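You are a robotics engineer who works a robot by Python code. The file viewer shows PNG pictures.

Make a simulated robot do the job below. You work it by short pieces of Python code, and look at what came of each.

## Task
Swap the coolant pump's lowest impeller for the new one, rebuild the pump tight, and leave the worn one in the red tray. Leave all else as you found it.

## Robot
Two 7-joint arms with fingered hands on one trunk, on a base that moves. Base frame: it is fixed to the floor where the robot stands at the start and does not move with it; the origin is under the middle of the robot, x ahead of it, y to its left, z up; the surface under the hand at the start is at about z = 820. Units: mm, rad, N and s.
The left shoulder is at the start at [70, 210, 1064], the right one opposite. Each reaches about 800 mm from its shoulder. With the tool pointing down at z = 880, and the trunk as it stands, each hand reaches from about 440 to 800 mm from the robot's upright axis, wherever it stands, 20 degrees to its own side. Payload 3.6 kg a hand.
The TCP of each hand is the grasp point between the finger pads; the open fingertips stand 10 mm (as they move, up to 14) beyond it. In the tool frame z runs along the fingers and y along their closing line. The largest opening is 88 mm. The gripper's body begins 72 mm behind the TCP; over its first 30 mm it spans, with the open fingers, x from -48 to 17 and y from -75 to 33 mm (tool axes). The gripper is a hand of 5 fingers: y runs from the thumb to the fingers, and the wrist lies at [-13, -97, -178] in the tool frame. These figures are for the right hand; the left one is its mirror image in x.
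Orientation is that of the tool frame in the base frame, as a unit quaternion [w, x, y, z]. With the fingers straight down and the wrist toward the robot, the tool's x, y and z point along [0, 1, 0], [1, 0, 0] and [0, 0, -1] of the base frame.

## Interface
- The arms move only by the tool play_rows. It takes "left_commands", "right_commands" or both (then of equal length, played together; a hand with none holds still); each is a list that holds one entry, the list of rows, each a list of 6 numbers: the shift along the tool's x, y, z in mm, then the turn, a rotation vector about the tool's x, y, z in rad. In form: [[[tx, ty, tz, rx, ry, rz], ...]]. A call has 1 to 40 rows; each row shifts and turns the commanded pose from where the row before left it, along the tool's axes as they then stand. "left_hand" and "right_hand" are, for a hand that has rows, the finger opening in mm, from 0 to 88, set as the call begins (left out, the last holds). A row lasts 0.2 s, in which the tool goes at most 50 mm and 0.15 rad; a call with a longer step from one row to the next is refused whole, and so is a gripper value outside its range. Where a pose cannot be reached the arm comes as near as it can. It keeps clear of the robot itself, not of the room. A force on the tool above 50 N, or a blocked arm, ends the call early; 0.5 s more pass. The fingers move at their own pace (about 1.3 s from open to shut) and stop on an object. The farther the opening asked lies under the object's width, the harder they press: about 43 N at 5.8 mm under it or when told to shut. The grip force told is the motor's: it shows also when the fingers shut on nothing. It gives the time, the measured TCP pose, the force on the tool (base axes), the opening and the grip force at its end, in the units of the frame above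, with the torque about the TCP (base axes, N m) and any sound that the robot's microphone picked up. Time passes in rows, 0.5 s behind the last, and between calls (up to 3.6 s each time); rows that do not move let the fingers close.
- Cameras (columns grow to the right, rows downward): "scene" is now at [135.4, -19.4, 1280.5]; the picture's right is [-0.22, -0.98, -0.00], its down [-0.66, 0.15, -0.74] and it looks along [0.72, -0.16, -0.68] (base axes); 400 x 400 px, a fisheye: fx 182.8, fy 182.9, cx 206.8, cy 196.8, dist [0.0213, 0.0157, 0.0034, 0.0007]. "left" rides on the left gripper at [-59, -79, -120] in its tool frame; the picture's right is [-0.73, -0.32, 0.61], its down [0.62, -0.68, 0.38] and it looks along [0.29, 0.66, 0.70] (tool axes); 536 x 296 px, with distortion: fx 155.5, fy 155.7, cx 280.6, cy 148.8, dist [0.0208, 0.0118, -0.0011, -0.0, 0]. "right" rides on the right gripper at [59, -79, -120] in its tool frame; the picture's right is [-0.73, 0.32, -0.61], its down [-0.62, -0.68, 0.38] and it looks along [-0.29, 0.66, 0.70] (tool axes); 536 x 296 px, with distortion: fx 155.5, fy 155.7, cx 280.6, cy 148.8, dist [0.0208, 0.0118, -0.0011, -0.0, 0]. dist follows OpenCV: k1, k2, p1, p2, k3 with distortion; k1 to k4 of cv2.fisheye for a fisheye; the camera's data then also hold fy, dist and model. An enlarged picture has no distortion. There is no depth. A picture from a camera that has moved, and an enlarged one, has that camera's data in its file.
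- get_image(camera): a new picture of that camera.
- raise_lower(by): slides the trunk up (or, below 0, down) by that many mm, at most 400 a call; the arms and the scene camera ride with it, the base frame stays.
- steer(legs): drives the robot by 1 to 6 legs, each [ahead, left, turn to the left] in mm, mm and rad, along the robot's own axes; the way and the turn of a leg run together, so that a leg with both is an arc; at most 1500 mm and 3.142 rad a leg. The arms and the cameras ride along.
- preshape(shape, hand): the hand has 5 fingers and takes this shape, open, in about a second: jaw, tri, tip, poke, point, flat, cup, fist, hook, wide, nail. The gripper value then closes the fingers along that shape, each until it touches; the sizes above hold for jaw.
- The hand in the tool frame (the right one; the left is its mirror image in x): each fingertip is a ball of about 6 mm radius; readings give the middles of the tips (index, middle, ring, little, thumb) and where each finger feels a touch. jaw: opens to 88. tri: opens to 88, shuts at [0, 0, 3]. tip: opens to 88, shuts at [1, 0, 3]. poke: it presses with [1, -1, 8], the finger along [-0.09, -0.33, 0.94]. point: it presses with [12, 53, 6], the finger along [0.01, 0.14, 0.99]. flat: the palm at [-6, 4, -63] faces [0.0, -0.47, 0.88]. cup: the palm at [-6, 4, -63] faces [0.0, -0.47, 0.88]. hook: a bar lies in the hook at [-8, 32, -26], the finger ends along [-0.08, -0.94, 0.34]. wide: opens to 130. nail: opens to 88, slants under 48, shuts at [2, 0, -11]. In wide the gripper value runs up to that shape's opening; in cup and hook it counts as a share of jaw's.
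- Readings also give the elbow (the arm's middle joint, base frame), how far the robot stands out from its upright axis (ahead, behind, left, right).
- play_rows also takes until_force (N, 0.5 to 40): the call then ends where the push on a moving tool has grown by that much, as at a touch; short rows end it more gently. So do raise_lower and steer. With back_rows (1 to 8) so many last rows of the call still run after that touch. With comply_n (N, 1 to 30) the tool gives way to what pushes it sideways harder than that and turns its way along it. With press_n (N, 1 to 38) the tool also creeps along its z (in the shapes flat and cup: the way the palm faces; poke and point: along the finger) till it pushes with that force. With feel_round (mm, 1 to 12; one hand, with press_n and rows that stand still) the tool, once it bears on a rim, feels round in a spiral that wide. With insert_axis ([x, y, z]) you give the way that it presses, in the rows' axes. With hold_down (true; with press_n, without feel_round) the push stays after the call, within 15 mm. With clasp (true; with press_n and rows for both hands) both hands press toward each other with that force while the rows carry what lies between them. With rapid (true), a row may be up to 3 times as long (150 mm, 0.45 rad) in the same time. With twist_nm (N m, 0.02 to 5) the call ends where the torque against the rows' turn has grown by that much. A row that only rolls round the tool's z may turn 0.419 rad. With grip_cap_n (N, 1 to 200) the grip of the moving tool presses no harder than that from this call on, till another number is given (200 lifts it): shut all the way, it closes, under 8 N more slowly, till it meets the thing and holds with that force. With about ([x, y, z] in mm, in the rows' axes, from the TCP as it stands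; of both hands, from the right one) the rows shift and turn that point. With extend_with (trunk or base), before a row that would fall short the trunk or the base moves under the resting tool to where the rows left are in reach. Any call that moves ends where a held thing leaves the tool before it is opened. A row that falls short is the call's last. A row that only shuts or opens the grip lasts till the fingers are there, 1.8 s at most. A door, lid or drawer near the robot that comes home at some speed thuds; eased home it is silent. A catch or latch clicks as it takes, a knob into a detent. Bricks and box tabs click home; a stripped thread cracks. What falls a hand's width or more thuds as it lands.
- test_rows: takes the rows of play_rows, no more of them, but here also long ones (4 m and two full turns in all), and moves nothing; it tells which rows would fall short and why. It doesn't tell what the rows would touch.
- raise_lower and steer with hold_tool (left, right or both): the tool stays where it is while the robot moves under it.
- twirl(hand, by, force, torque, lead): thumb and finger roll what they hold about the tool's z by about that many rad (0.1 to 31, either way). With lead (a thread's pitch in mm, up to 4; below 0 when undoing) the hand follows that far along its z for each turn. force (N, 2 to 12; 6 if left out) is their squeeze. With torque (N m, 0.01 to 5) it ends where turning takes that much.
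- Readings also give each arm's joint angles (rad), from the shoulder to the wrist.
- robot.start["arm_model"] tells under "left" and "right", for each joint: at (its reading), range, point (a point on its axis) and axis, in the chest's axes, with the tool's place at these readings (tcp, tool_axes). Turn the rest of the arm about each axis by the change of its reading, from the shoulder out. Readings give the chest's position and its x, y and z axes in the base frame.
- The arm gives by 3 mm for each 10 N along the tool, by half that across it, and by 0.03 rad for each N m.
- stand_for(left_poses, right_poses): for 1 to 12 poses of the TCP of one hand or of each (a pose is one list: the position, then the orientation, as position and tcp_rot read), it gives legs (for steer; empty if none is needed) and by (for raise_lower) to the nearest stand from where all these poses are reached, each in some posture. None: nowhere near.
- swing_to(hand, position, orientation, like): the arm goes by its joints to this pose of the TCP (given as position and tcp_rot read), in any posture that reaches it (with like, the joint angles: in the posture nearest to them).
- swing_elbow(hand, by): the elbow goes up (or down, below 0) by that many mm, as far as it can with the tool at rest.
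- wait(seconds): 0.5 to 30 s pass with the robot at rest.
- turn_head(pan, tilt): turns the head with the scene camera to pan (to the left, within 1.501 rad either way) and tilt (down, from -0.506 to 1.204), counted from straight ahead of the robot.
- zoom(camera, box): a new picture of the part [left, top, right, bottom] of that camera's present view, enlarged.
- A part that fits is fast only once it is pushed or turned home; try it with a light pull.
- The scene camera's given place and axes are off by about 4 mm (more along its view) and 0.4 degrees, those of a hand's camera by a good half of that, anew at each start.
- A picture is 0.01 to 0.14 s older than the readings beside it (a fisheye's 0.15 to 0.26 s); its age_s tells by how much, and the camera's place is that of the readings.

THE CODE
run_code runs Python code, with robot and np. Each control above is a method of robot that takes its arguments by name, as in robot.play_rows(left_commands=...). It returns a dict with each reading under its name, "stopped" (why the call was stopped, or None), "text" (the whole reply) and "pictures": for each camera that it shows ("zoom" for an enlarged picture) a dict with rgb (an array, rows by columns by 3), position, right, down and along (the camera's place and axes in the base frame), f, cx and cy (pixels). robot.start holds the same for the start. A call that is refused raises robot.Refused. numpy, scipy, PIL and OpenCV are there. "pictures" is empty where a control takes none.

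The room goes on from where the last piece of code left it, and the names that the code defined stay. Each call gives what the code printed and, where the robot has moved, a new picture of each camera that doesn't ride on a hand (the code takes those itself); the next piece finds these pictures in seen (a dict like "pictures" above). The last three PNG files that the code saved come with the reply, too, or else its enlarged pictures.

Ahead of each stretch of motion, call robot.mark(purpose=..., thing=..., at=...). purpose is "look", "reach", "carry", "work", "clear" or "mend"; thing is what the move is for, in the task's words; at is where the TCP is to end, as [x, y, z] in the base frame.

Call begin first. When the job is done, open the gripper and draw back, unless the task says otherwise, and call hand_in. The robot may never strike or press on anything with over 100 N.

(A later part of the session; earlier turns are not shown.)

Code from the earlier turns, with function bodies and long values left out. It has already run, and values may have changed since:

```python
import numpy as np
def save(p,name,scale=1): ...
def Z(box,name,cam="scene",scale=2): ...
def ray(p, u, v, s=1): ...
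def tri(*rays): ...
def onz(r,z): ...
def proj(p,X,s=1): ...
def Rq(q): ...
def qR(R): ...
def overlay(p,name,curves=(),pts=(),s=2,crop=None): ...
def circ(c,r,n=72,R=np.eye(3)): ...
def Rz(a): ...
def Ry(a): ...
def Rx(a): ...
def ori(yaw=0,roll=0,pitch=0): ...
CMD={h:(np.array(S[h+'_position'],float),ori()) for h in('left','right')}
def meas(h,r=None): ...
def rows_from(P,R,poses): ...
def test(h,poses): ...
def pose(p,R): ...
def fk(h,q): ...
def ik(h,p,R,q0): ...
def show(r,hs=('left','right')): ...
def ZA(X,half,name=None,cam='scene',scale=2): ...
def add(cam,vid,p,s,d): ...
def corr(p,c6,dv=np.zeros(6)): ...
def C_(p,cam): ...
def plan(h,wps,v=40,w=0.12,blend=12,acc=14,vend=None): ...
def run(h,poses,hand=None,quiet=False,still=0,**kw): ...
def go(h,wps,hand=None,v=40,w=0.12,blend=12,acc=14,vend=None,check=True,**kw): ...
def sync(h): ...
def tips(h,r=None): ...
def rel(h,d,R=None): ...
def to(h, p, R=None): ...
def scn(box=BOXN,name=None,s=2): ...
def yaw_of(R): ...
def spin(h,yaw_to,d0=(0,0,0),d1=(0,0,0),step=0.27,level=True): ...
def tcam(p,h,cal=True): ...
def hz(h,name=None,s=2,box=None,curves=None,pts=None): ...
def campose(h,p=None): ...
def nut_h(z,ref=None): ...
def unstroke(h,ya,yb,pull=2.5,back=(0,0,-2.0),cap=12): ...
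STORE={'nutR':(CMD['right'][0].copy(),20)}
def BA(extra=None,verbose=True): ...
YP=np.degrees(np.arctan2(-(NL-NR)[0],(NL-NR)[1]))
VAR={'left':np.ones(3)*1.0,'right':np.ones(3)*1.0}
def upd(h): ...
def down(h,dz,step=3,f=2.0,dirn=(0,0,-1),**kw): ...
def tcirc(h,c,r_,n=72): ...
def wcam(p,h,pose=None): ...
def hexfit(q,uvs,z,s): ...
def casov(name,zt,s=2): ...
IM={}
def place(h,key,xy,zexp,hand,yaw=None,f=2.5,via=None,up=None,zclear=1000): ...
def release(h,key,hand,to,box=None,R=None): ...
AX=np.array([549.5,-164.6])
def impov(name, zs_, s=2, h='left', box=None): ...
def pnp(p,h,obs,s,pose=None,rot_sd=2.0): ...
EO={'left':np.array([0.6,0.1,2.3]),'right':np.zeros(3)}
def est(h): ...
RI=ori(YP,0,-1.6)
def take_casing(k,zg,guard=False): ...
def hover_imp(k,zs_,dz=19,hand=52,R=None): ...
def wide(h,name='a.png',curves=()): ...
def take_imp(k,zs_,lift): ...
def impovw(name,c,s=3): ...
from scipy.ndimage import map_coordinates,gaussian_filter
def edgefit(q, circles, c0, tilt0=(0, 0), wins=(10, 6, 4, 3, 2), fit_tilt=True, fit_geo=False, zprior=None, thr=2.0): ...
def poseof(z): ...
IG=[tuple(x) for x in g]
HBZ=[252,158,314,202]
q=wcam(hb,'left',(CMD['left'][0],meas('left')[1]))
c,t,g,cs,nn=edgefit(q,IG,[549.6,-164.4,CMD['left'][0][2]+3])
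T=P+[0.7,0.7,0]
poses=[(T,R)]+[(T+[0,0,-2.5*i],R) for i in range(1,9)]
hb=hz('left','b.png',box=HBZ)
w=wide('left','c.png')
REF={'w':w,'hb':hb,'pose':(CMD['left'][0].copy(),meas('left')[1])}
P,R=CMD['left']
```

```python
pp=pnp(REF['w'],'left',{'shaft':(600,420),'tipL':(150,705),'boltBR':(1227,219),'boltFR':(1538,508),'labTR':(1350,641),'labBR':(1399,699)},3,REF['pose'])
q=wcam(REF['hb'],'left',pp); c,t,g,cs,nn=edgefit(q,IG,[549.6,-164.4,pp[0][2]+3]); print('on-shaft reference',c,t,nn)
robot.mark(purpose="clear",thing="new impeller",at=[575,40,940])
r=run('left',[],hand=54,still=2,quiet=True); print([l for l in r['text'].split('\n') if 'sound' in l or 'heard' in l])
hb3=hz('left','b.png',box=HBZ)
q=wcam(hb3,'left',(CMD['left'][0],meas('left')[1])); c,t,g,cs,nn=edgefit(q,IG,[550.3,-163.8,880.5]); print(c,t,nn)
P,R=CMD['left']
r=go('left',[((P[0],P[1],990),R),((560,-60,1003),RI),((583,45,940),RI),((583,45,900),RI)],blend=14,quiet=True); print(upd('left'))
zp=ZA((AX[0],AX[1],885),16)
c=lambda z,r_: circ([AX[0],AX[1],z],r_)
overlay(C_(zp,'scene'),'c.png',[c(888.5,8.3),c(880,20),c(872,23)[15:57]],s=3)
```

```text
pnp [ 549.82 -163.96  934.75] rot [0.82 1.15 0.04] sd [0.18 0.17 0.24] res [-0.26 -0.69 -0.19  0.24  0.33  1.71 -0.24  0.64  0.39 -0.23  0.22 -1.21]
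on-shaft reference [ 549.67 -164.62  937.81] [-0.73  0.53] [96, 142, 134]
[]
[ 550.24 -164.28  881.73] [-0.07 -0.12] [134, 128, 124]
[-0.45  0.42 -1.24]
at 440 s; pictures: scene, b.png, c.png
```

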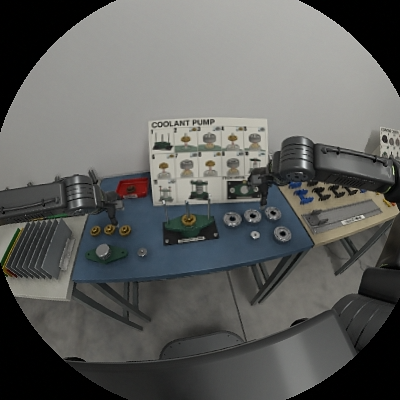

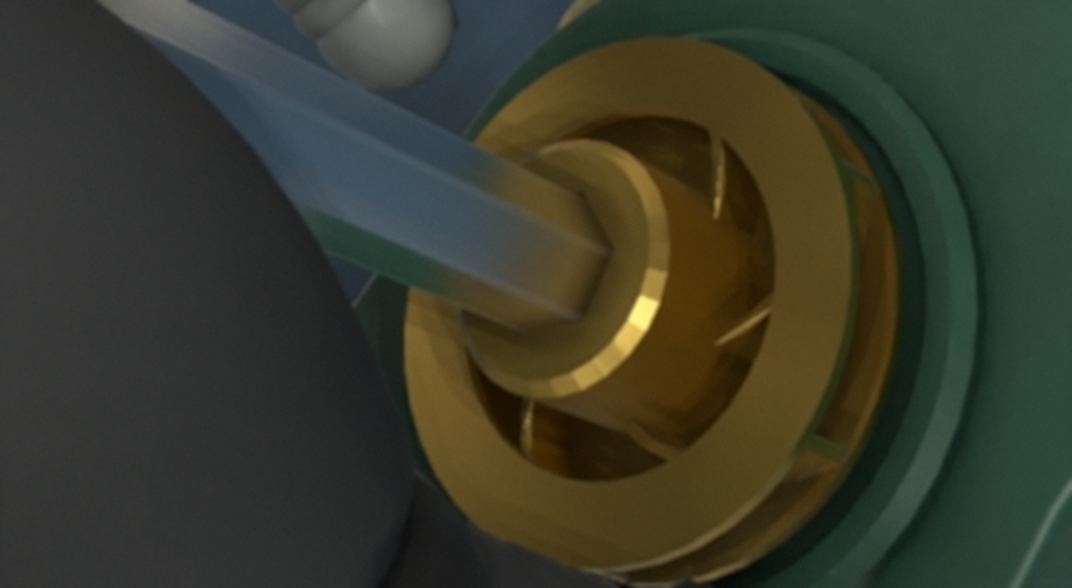

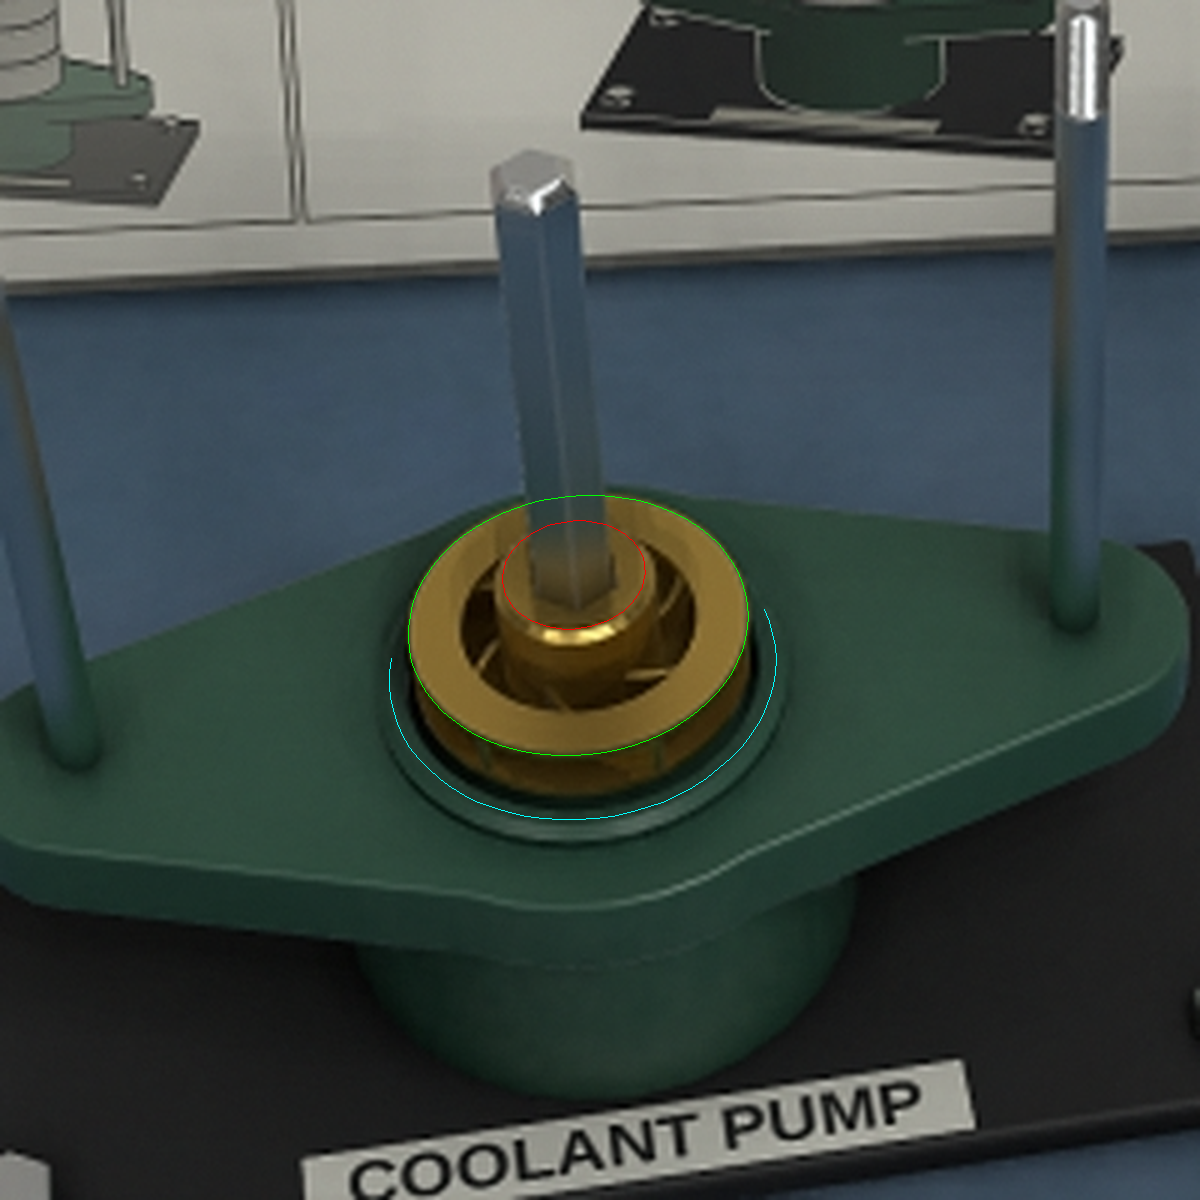

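```python
def hover_table(h,key,thing,dz=20,hand=None,R=None,box=None,via=None):
    P,y=STORE[key]; R=ori(y) if R is None else R
    robot.mark(purpose="reach",thing=thing,at=[float(x) for x in P])
    P0=CMD[h][0]
    wps=(via or [])+[((P[0],P[1],min(P0[2],P[2]+65)),R),((P[0],P[1],P[2]+dz),R)]
    r=go(h,wps,hand=hand,blend=18,quiet=True); upd(h)
    return hz(h,None,box=box)
def locate(key,z,r_):
    # scene check that the part is still where it was put
    return ZA((*STORE[key][0][:2],z),15)
sc=locate('c1',842,29); overlay(C_(sc,'scene'),'c.png',[circ([*STORE['c1'][0][:2],842.4],28.5)],s=2)
HBC=[215,148,335,216]
z=hover_table('right','c1','casing 1',hand=70,box=HBC)
q=wcam(z,'right',(CMD['right'][0],meas('right')[1]))
P=STORE['c1'][0]
overlay(q,'a.png',[circ([P[0],P[1],842.4],28.5),circ([P[0],P[1],842.4],11),circ([P[0],P[1],845.4],21.5),circ([P[0],P[1],845.4],23.7)],s=3)
```

```text
at 442 s; pictures: scene, c.png, a.png
```

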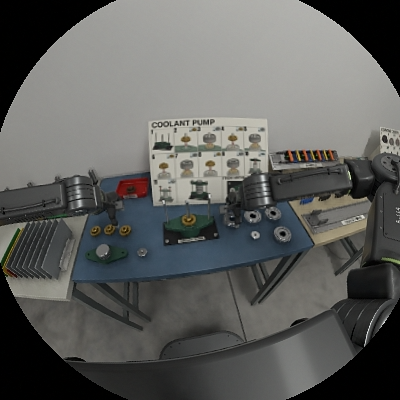

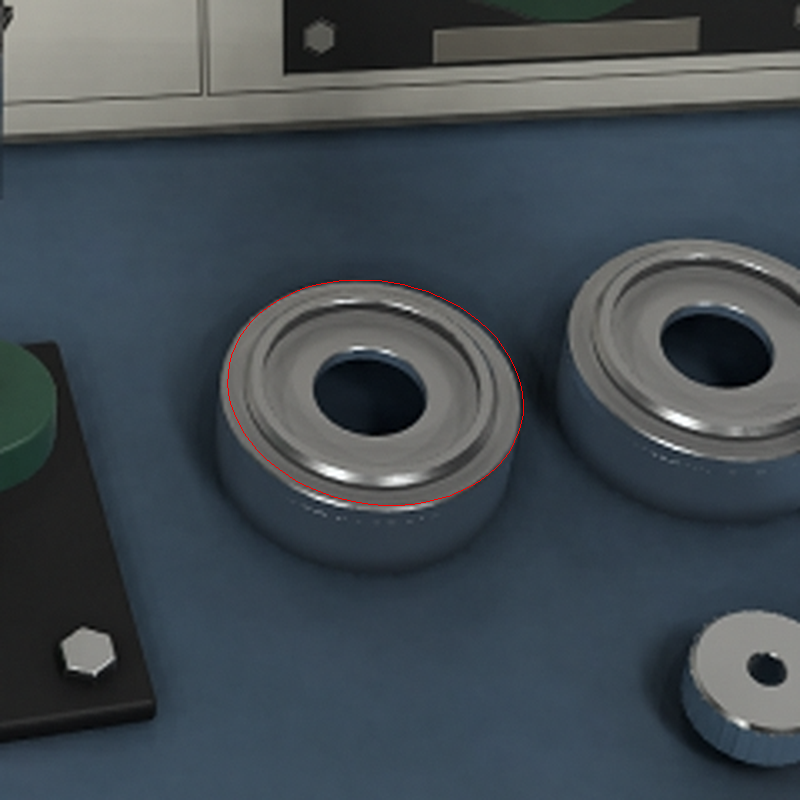

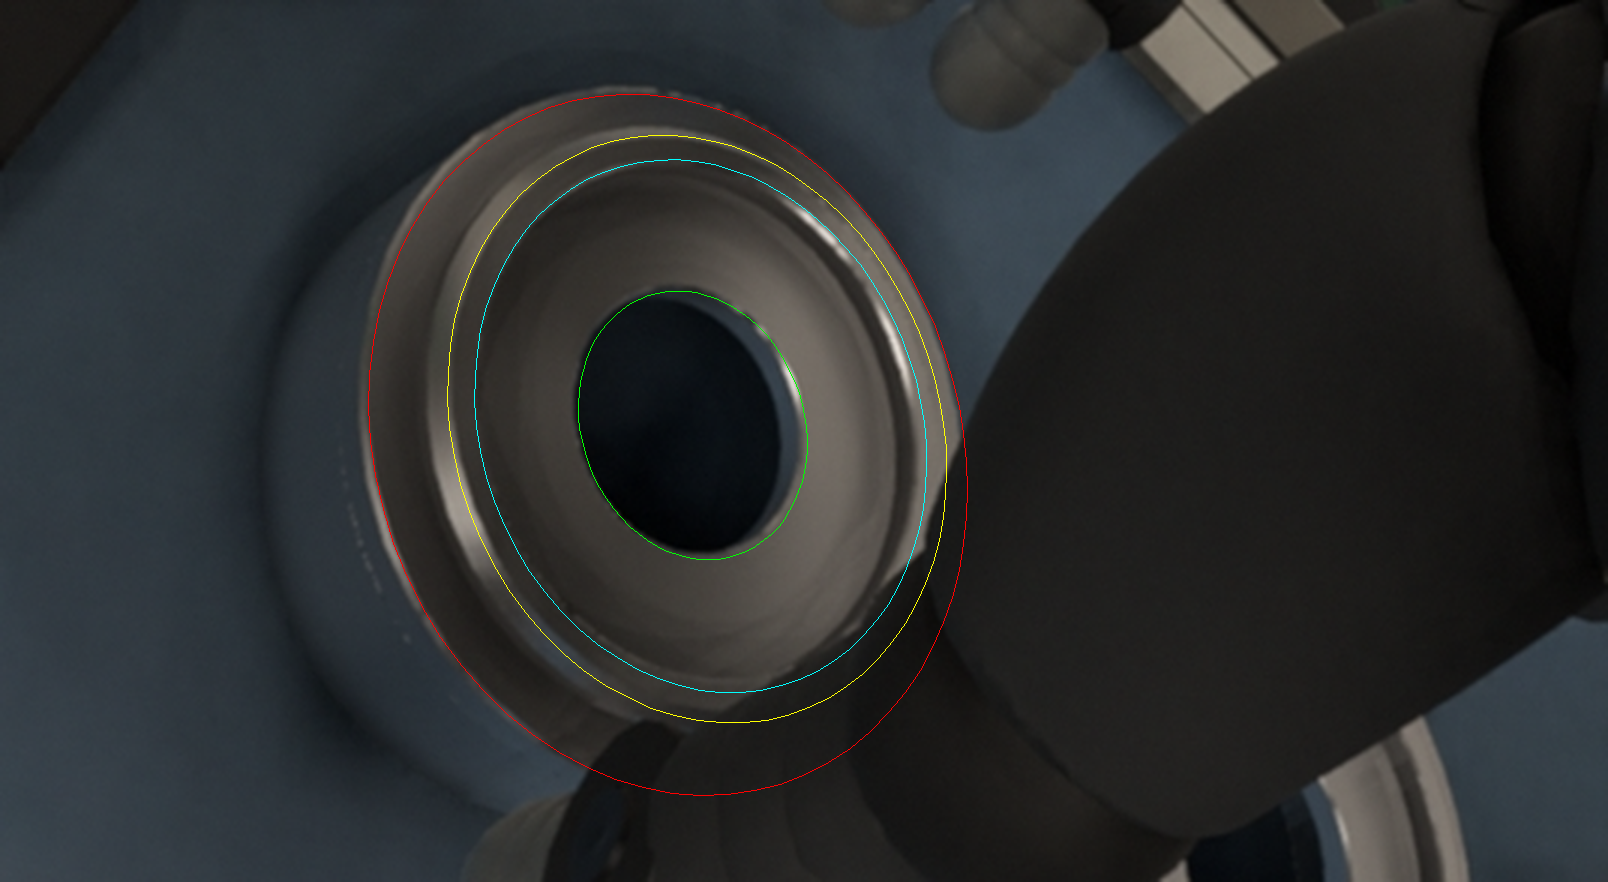

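```python
CG=[(10.9,0,(60,300)),(21.5,3),(23.7,3,(40,230)),(28.5,0,(40,230))]
def casfit(z,pose,c0,**kw):
    q=wcam(z,'right',pose); c,t,g,cs,nn=edgefit(q,CG,c0,**kw); return q,c,t,g,cs,nn
q,c,t,g,cs,nn=casfit(z,(CMD['right'][0],meas('right')[1]),[P[0],P[1],842.4],fit_tilt=False,wins=(4,3,2)); print(c,t,g,nn)
def grip_casing(k,xy,zg):
    r=go('right',[((xy[0],xy[1],zg),None)],v=12,acc=7,quiet=True); upd('right')
    r=run('right',[],hand=0,still=2,grip_cap_n=14,quiet=True); print(r['right_touch'],r['right_mean force'],r['right_grip_width'])
    assert sum(t is not None for t in r['right_touch'])==3 and r['right_grip_width']>46
    zs_=869+20*(k-1); zt=zs_+20-(842.4-zg)   # TCP height when seated
    robot.mark(purpose="carry",thing="casing %d"%k,at=[AX[0],AX[1],zt])
    P=CMD['right'][0]
    r=go('right',[((P[0],P[1],900),None),((P[0]*0.5+AX[0]*0.5,max(P[1],-330),1003),None),((AX[0],AX[1]-8,1003),ori(YP)),((AX[0],AX[1],985),None)]+([((AX[0],AX[1],zt+24),None)] if zt+24<984 else []),blend=14,quiet=True,vend=9); print(upd('right'),CMD['right'][0],r['right_force'])
    return zt
zt=grip_casing(1,c[:2],837.6)
w=wide('right','a.png')
cz=hz('right',None,box=HBC)
q,c,t,g,cs,nn=casfit(cz,(CMD['right'][0],meas('right')[1]),CMD['right'][0]+[0,0,4.5]); print(c,c-CMD['right'][0],t,nn)
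overlay(q,'b.png',cs,s=3)
```

```text
[ 555.16 -305.81  838.29] [0. 0.] [[10.9 -0. ]
 [21.5  3. ]
 [23.7  3. ]
 [28.5 -0. ]] [101, 149, 69, 58]
[[5.8, 25.7, 2.6], [-6.4, 25.1, 2.9], None, None, [0.8, -31.2, 2.8]] [0.2, 0.2, -0.01] 50.0
[ 1.08 -0.47  0.14] [ 549.76 -164.72  908.24] [-0.4, 0.8, -1.9]
{'shaft': (1264, 332), 'tipL': (882, -209), 'tipR': (1756, 624), 'boltBL': (479, 152), 'labTL': (382, 619), 'labBL': (334, 682), 'boltFL': (162, 481)}
[ 550.95 -165.15  914.42] [ 1.19 -0.44  6.18] [-9.94 -6.79] [64, 69, 53, 44]
at 448 s; pictures: scene, a.png, b.png
```

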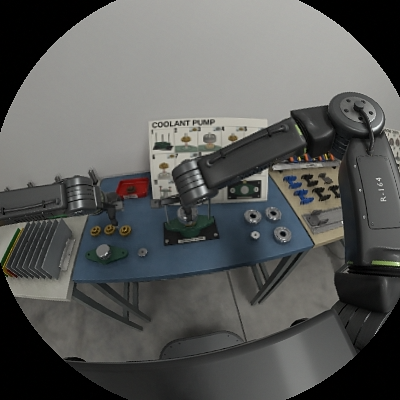

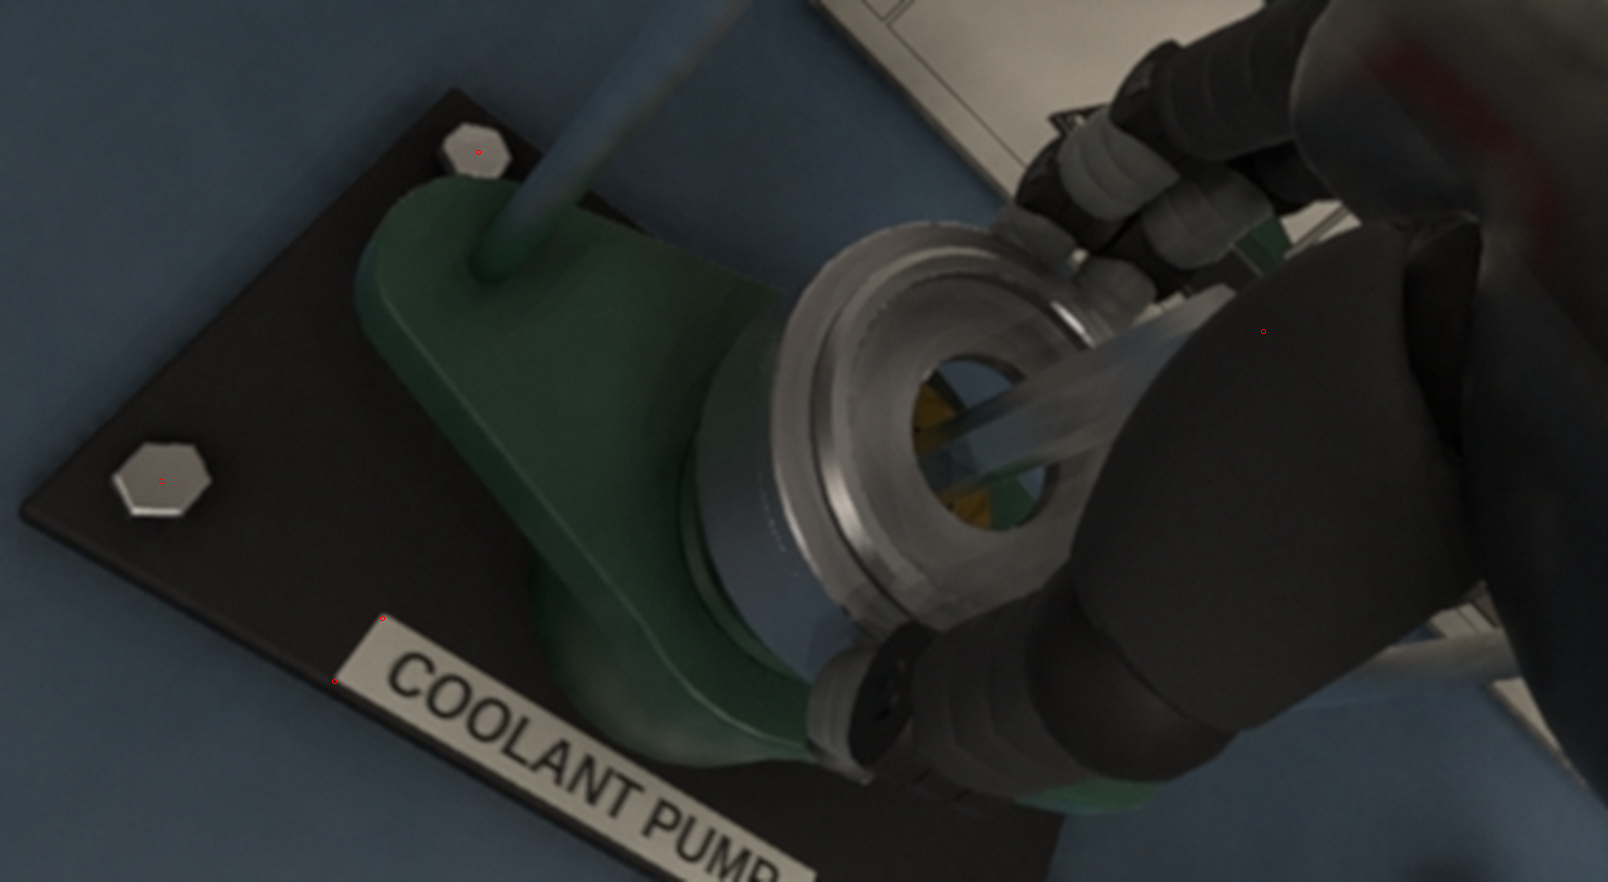

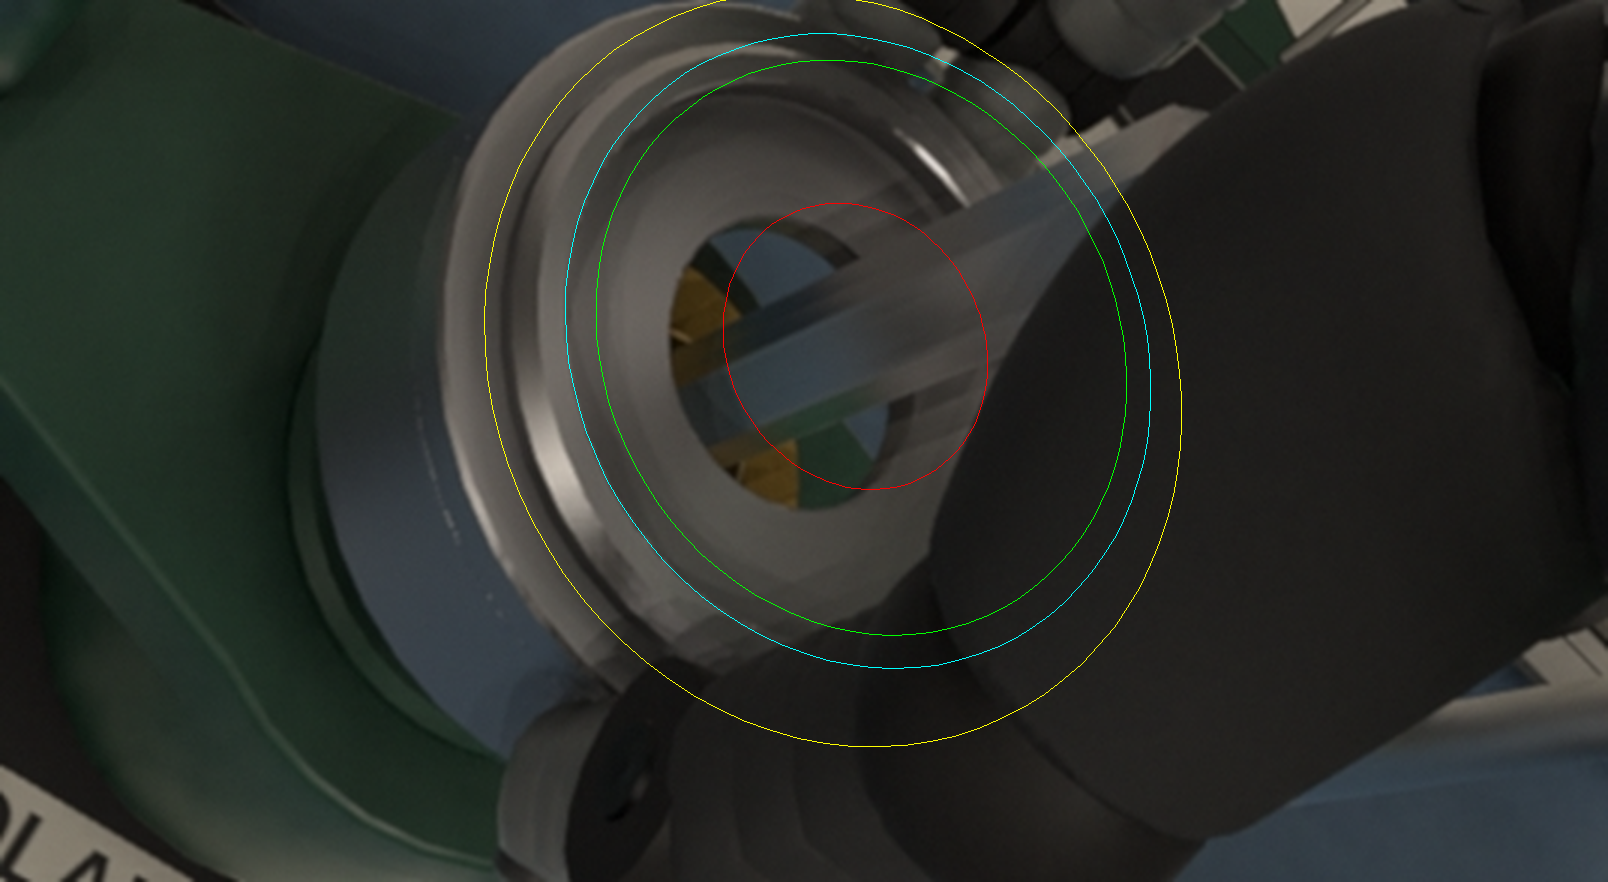

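```python
pp=pnp(w,'right',{'boltBL':(476,151),'boltFL':(161,479),'labTL':(383,614),'labBL':(333,680)},3,(CMD['right'][0],meas('right')[1]))
def casfit2(z,pose,zt,xy0,name=None,s=3):
    q=wcam(z,'right',pose); best=None
    img=gaussian_filter(np.asarray(q['rgb'],float),(1,1,0)); gy,gx=np.gradient(img,axis=(0,1)); G=np.sqrt((gx**2+gy**2).sum(-1)); G=np.minimum(G,12)
    rings=[(10.9,0,np.radians(np.linspace(60,260,50))),(28.7,-0.3,np.radians(np.linspace(45,165,50)))]
    for dx in np.arange(-5,5.1,0.25):
        for dy in np.arange(-5,5.1,0.25):
            sc=0
            for r_,dz,t in rings:
                uv=proj(q,np.stack([xy0[0]+dx+r_*np.cos(t),xy0[1]+dy+r_*np.sin(t),zt+dz+0*t],1)); sc+=map_coordinates(G,[uv[:,1],uv[:,0]],order=1,mode='nearest').mean()
            if best is None or sc>best[0]: best=(sc,xy0[0]+dx,xy0[1]+dy)
    c,t,g,cs,nn=edgefit(q,[(10.9,0,(60,260)),(28.7,-0.3,(45,165))],[best[1],best[2],zt],fit_tilt=False,wins=(2,1.5),zprior=(zt,0.001))
    if name: overlay(q,name,cs+[circ(c+[0,0,3],21.5),circ(c+[0,0,3],23.7),circ(c-[0,0,20],29)[10:40]],s=s)
    return c
ref=(np.array([550.1,-165.3,885.3]),poseof(IM['c1a'])[1])
print('reference on seat',casfit2(IM['c1a'],ref,889,AX,'a.png',2))
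for dz in(3.5,4.5): c=casfit2(cz,pp,pp[0][2]+dz,AX,'b.png'); print(dz,c)
```

```text
pnp [ 549.11 -165.2   908.63] rot [ 0.08 -0.08 -0.17] sd [0.29 0.2  0.84] res [ 0.17 -0.26  0.16 -0.01 -0.74  1.04  0.42 -0.78]
reference on seat [ 550.01 -164.04  889.  ]
3.5 [ 547.4  -162.34  912.13]
4.5 [ 546.89 -161.97  913.13]
at 448 s; pictures: a.png, b.png
```

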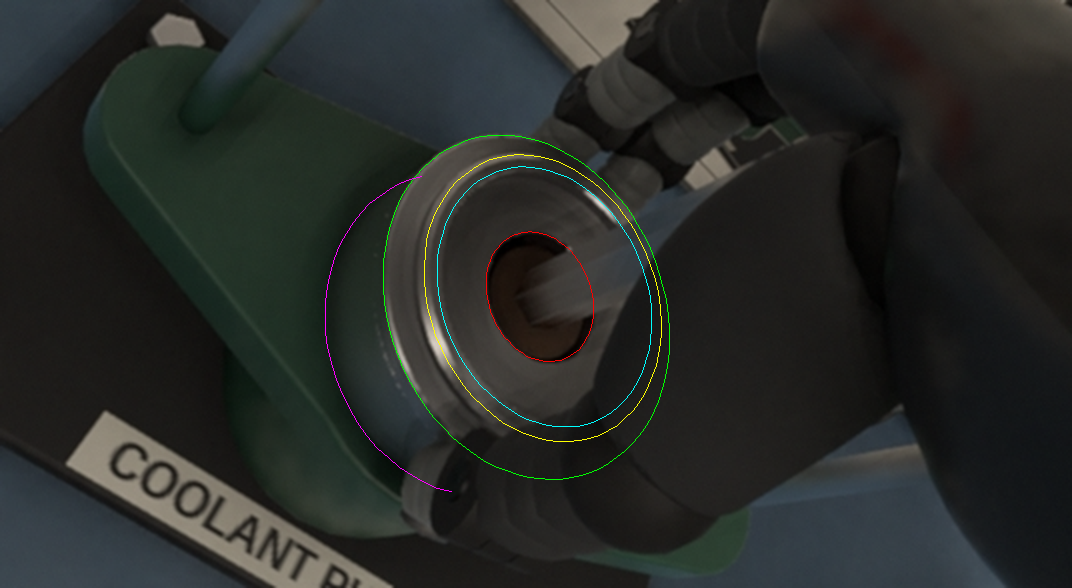

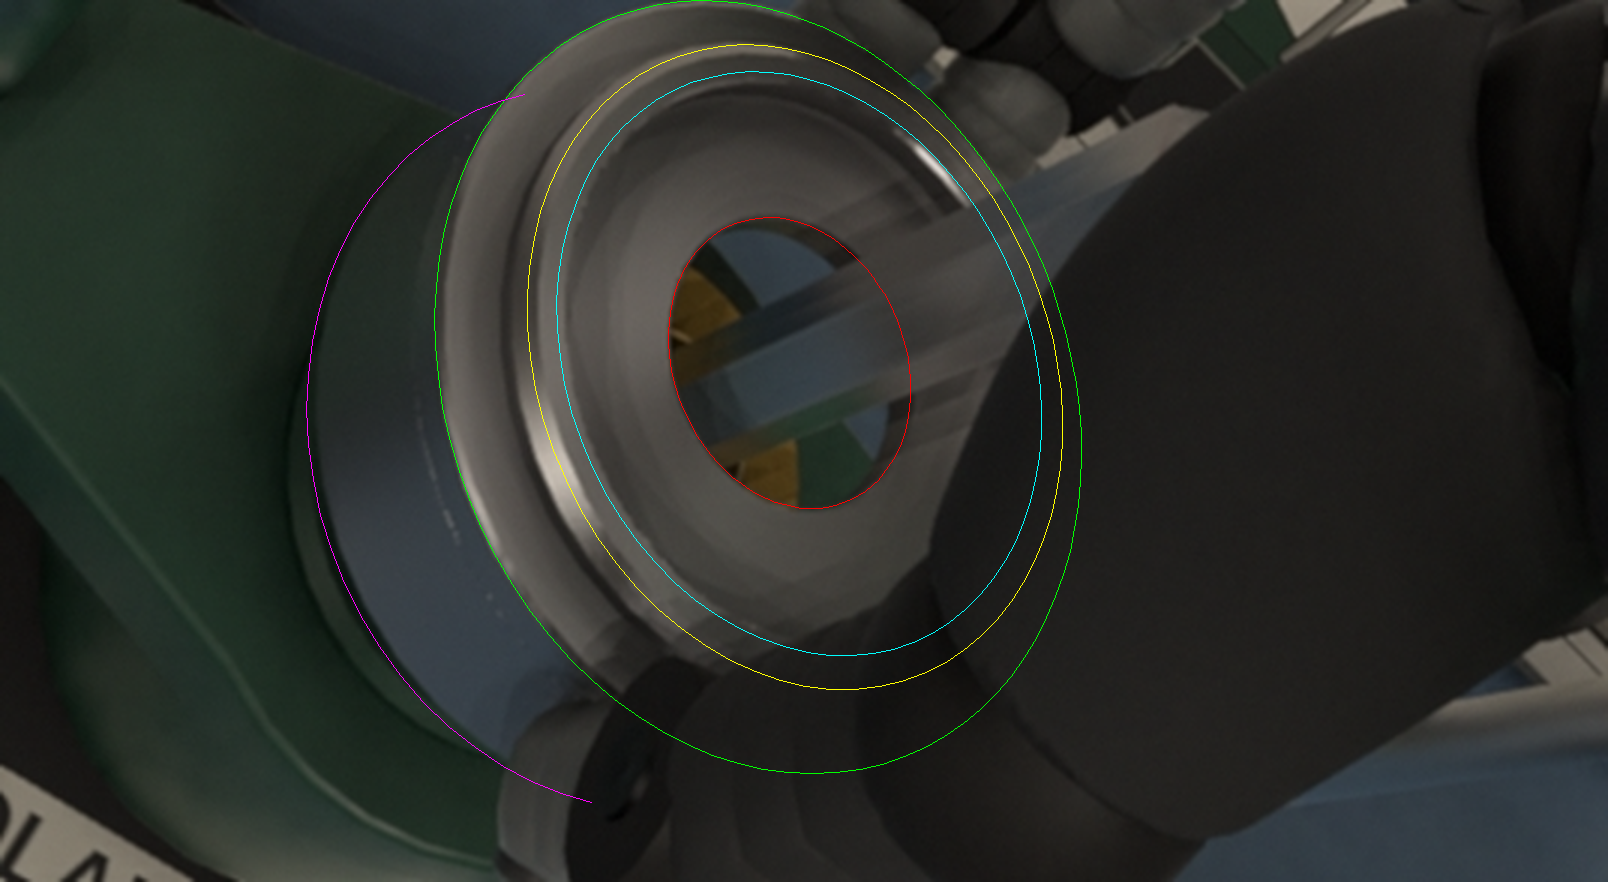

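```python
def seat(h,dxy,ztop,zseat,f=4):
    P,R=CMD[h]; T=P+np.r_[dxy,0]
    zs=list(np.linspace(P[2]-3,ztop,max(2,int(np.ceil((P[2]-ztop)/4)))))+list(np.arange(ztop-1.5,zseat-5,-1.5))
    poses=[(np.array([T[0],T[1],z]),R) for z in zs]
    r=run(h,poses,until_force=f)
    if r['stopped']: CMD[h]=(np.array([T[0],T[1],est(h)[2]]),R); VAR[h][2]=0.7
    print(CMD[h][0]); return r
CMD['right']=(np.array([549.2,-165.1,908.5]),CMD['right'][1]); EO['right']=np.array([-0.3,-0.2,0.7])
r=seat('right',(2.8,-1.8),890.5,885)
w=wide('right','a.png')
sc=ZA((AX[0],AX[1],880),17); overlay(C_(sc,'scene'),'b.png',[circ([*AX,869],29)[15:57]],s=3)
```

```text
t 450.6 stopped: None
right [ 553.4 -167.4  881.6] dev [ 1.4 -0.5  0.1] rot [ 0.2 -0.  -0.2] F [0.1, -1.3, 0.8] T [0.0, 0.08, 0.01] w 49.5 gf 13.9
  | right_fingertips: [[8.5, 28.7, 3.1], [-7.6, 28.5, 3.6], [-20.9, -3.8, -55.5], [-31.2, -5.5, -59.2], [0.6, -35.1, 3.1]]
  | right_touch: [[7.2, 25.7, 3.4], [-6.7, 24.1, 2.3], -, -, [-0.6, -30.1, 2.3]]
  | right joints allow a turn about the tool's z of: [1.571, -0.873]
[ 552.  -166.9  881.5]
{'shaft': (1481, 232), 'tipL': (1073, -500), 'tipR': (2054, 587), 'boltBL': (508, 79), 'labTL': (405, 593), 'labBL': (351, 664), 'boltFL': (155, 433)}
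at 451 s; pictures: scene, a.png, b.png
```

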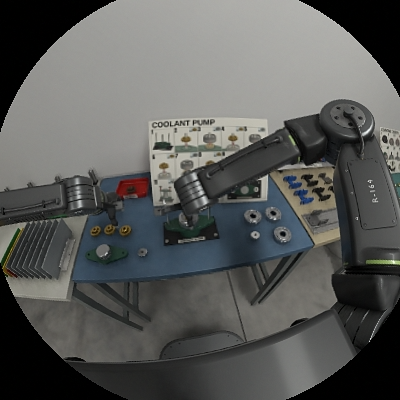

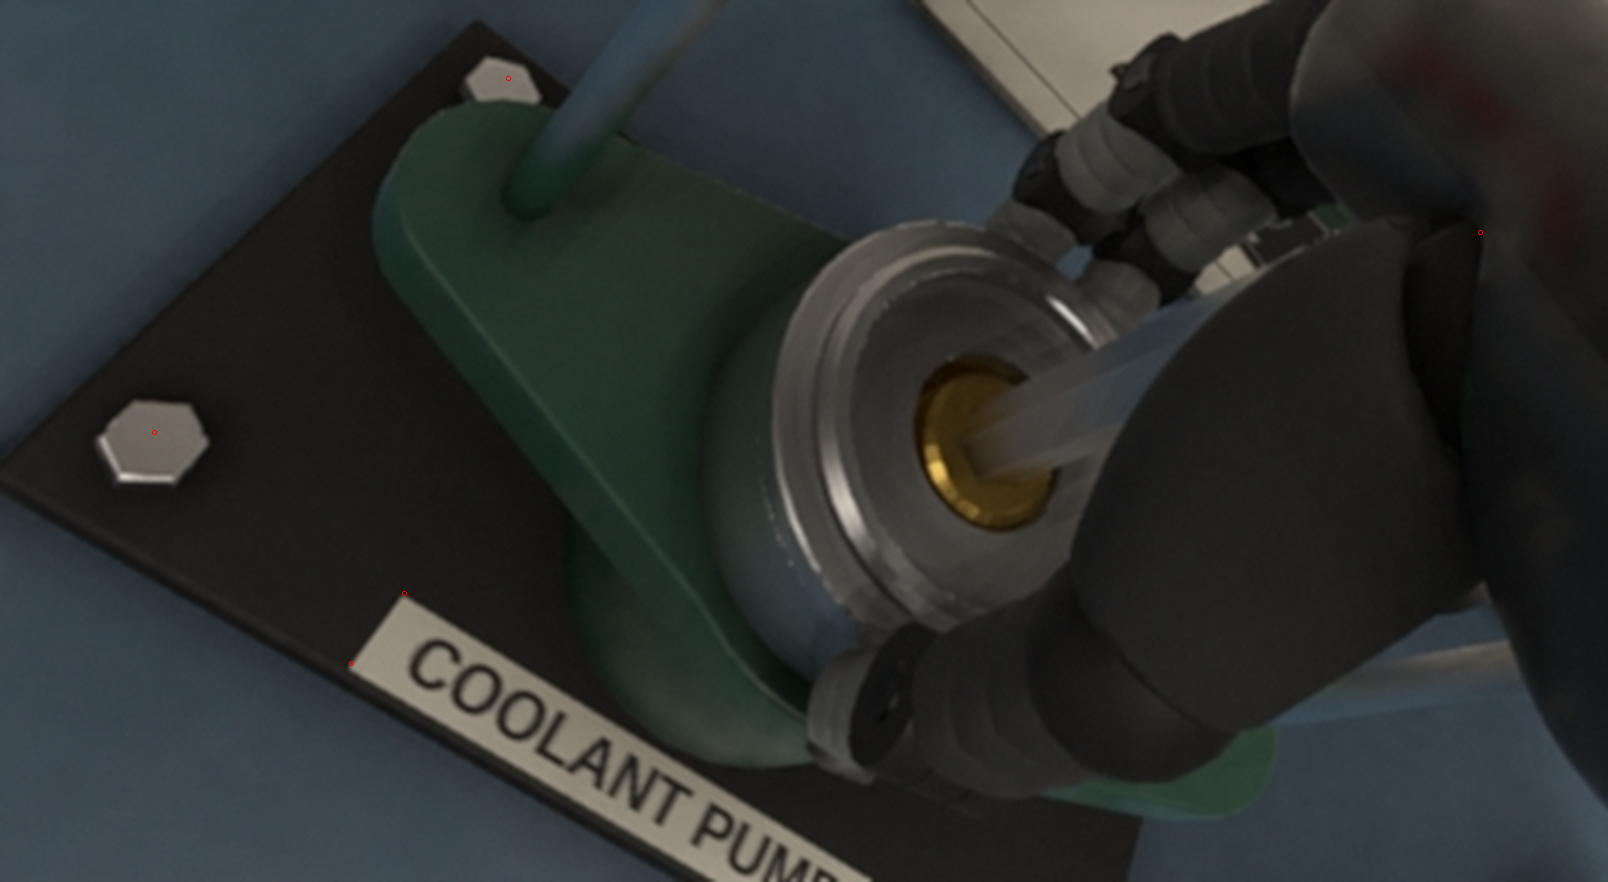

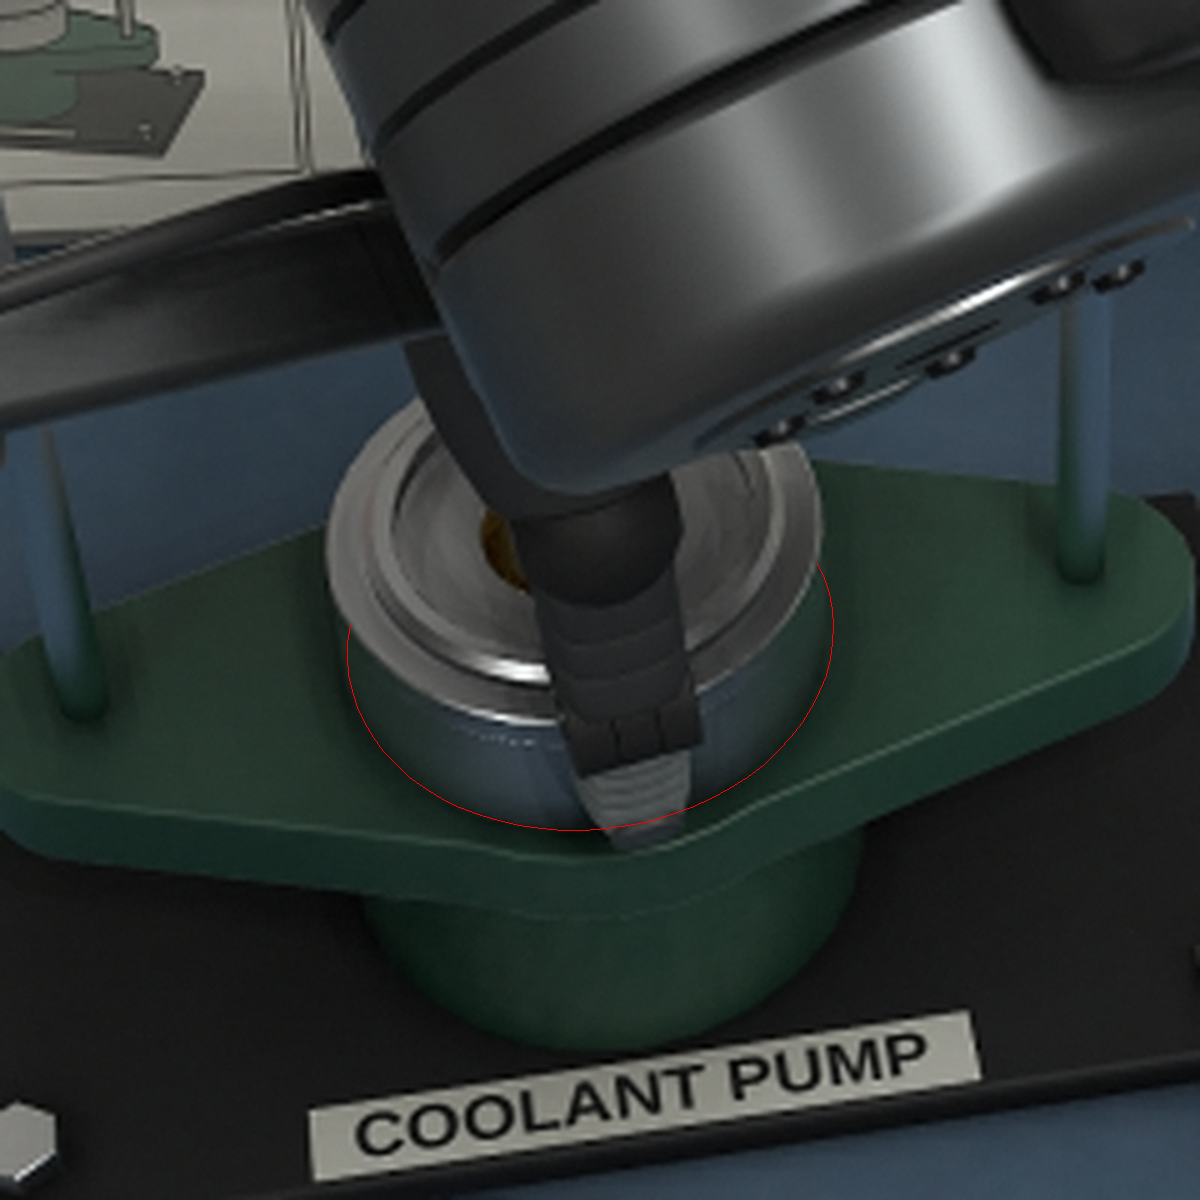

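```python
def clear_right(k,nxt):
    robot.mark(purpose="clear",thing="casing %d"%k,at=[float(x) for x in nxt])
    r=run('right',[],hand=72,still=1,quiet=True)
    P,R=CMD['right']
    r=go('right',[((P[0],P[1],992),R),((P[0]-3,-270,1003),R),((nxt[0],nxt[1],960),ori(YP)),(nxt,ori(YP))],blend=14,quiet=True); upd('right')
    sc=ZA((AX[0],AX[1],869+20*k),19); zs_=869+20*k
    overlay(C_(sc,'scene'),'b.png',[circ([*AX,zs_],28.6),circ([*AX,zs_-20],28.8)[18:55]],s=3)
    return sc
sc=clear_right(1,(550,-377,920))
sc=ZA((590,100,840),30); overlay(C_(sc,'scene'),'c.png',[circ([*STORE[k][0][:2],833.6],20) for k in('i2','i3','i4')],s=2)
```

```text
at 456 s; pictures: scene, b.png, c.png
```

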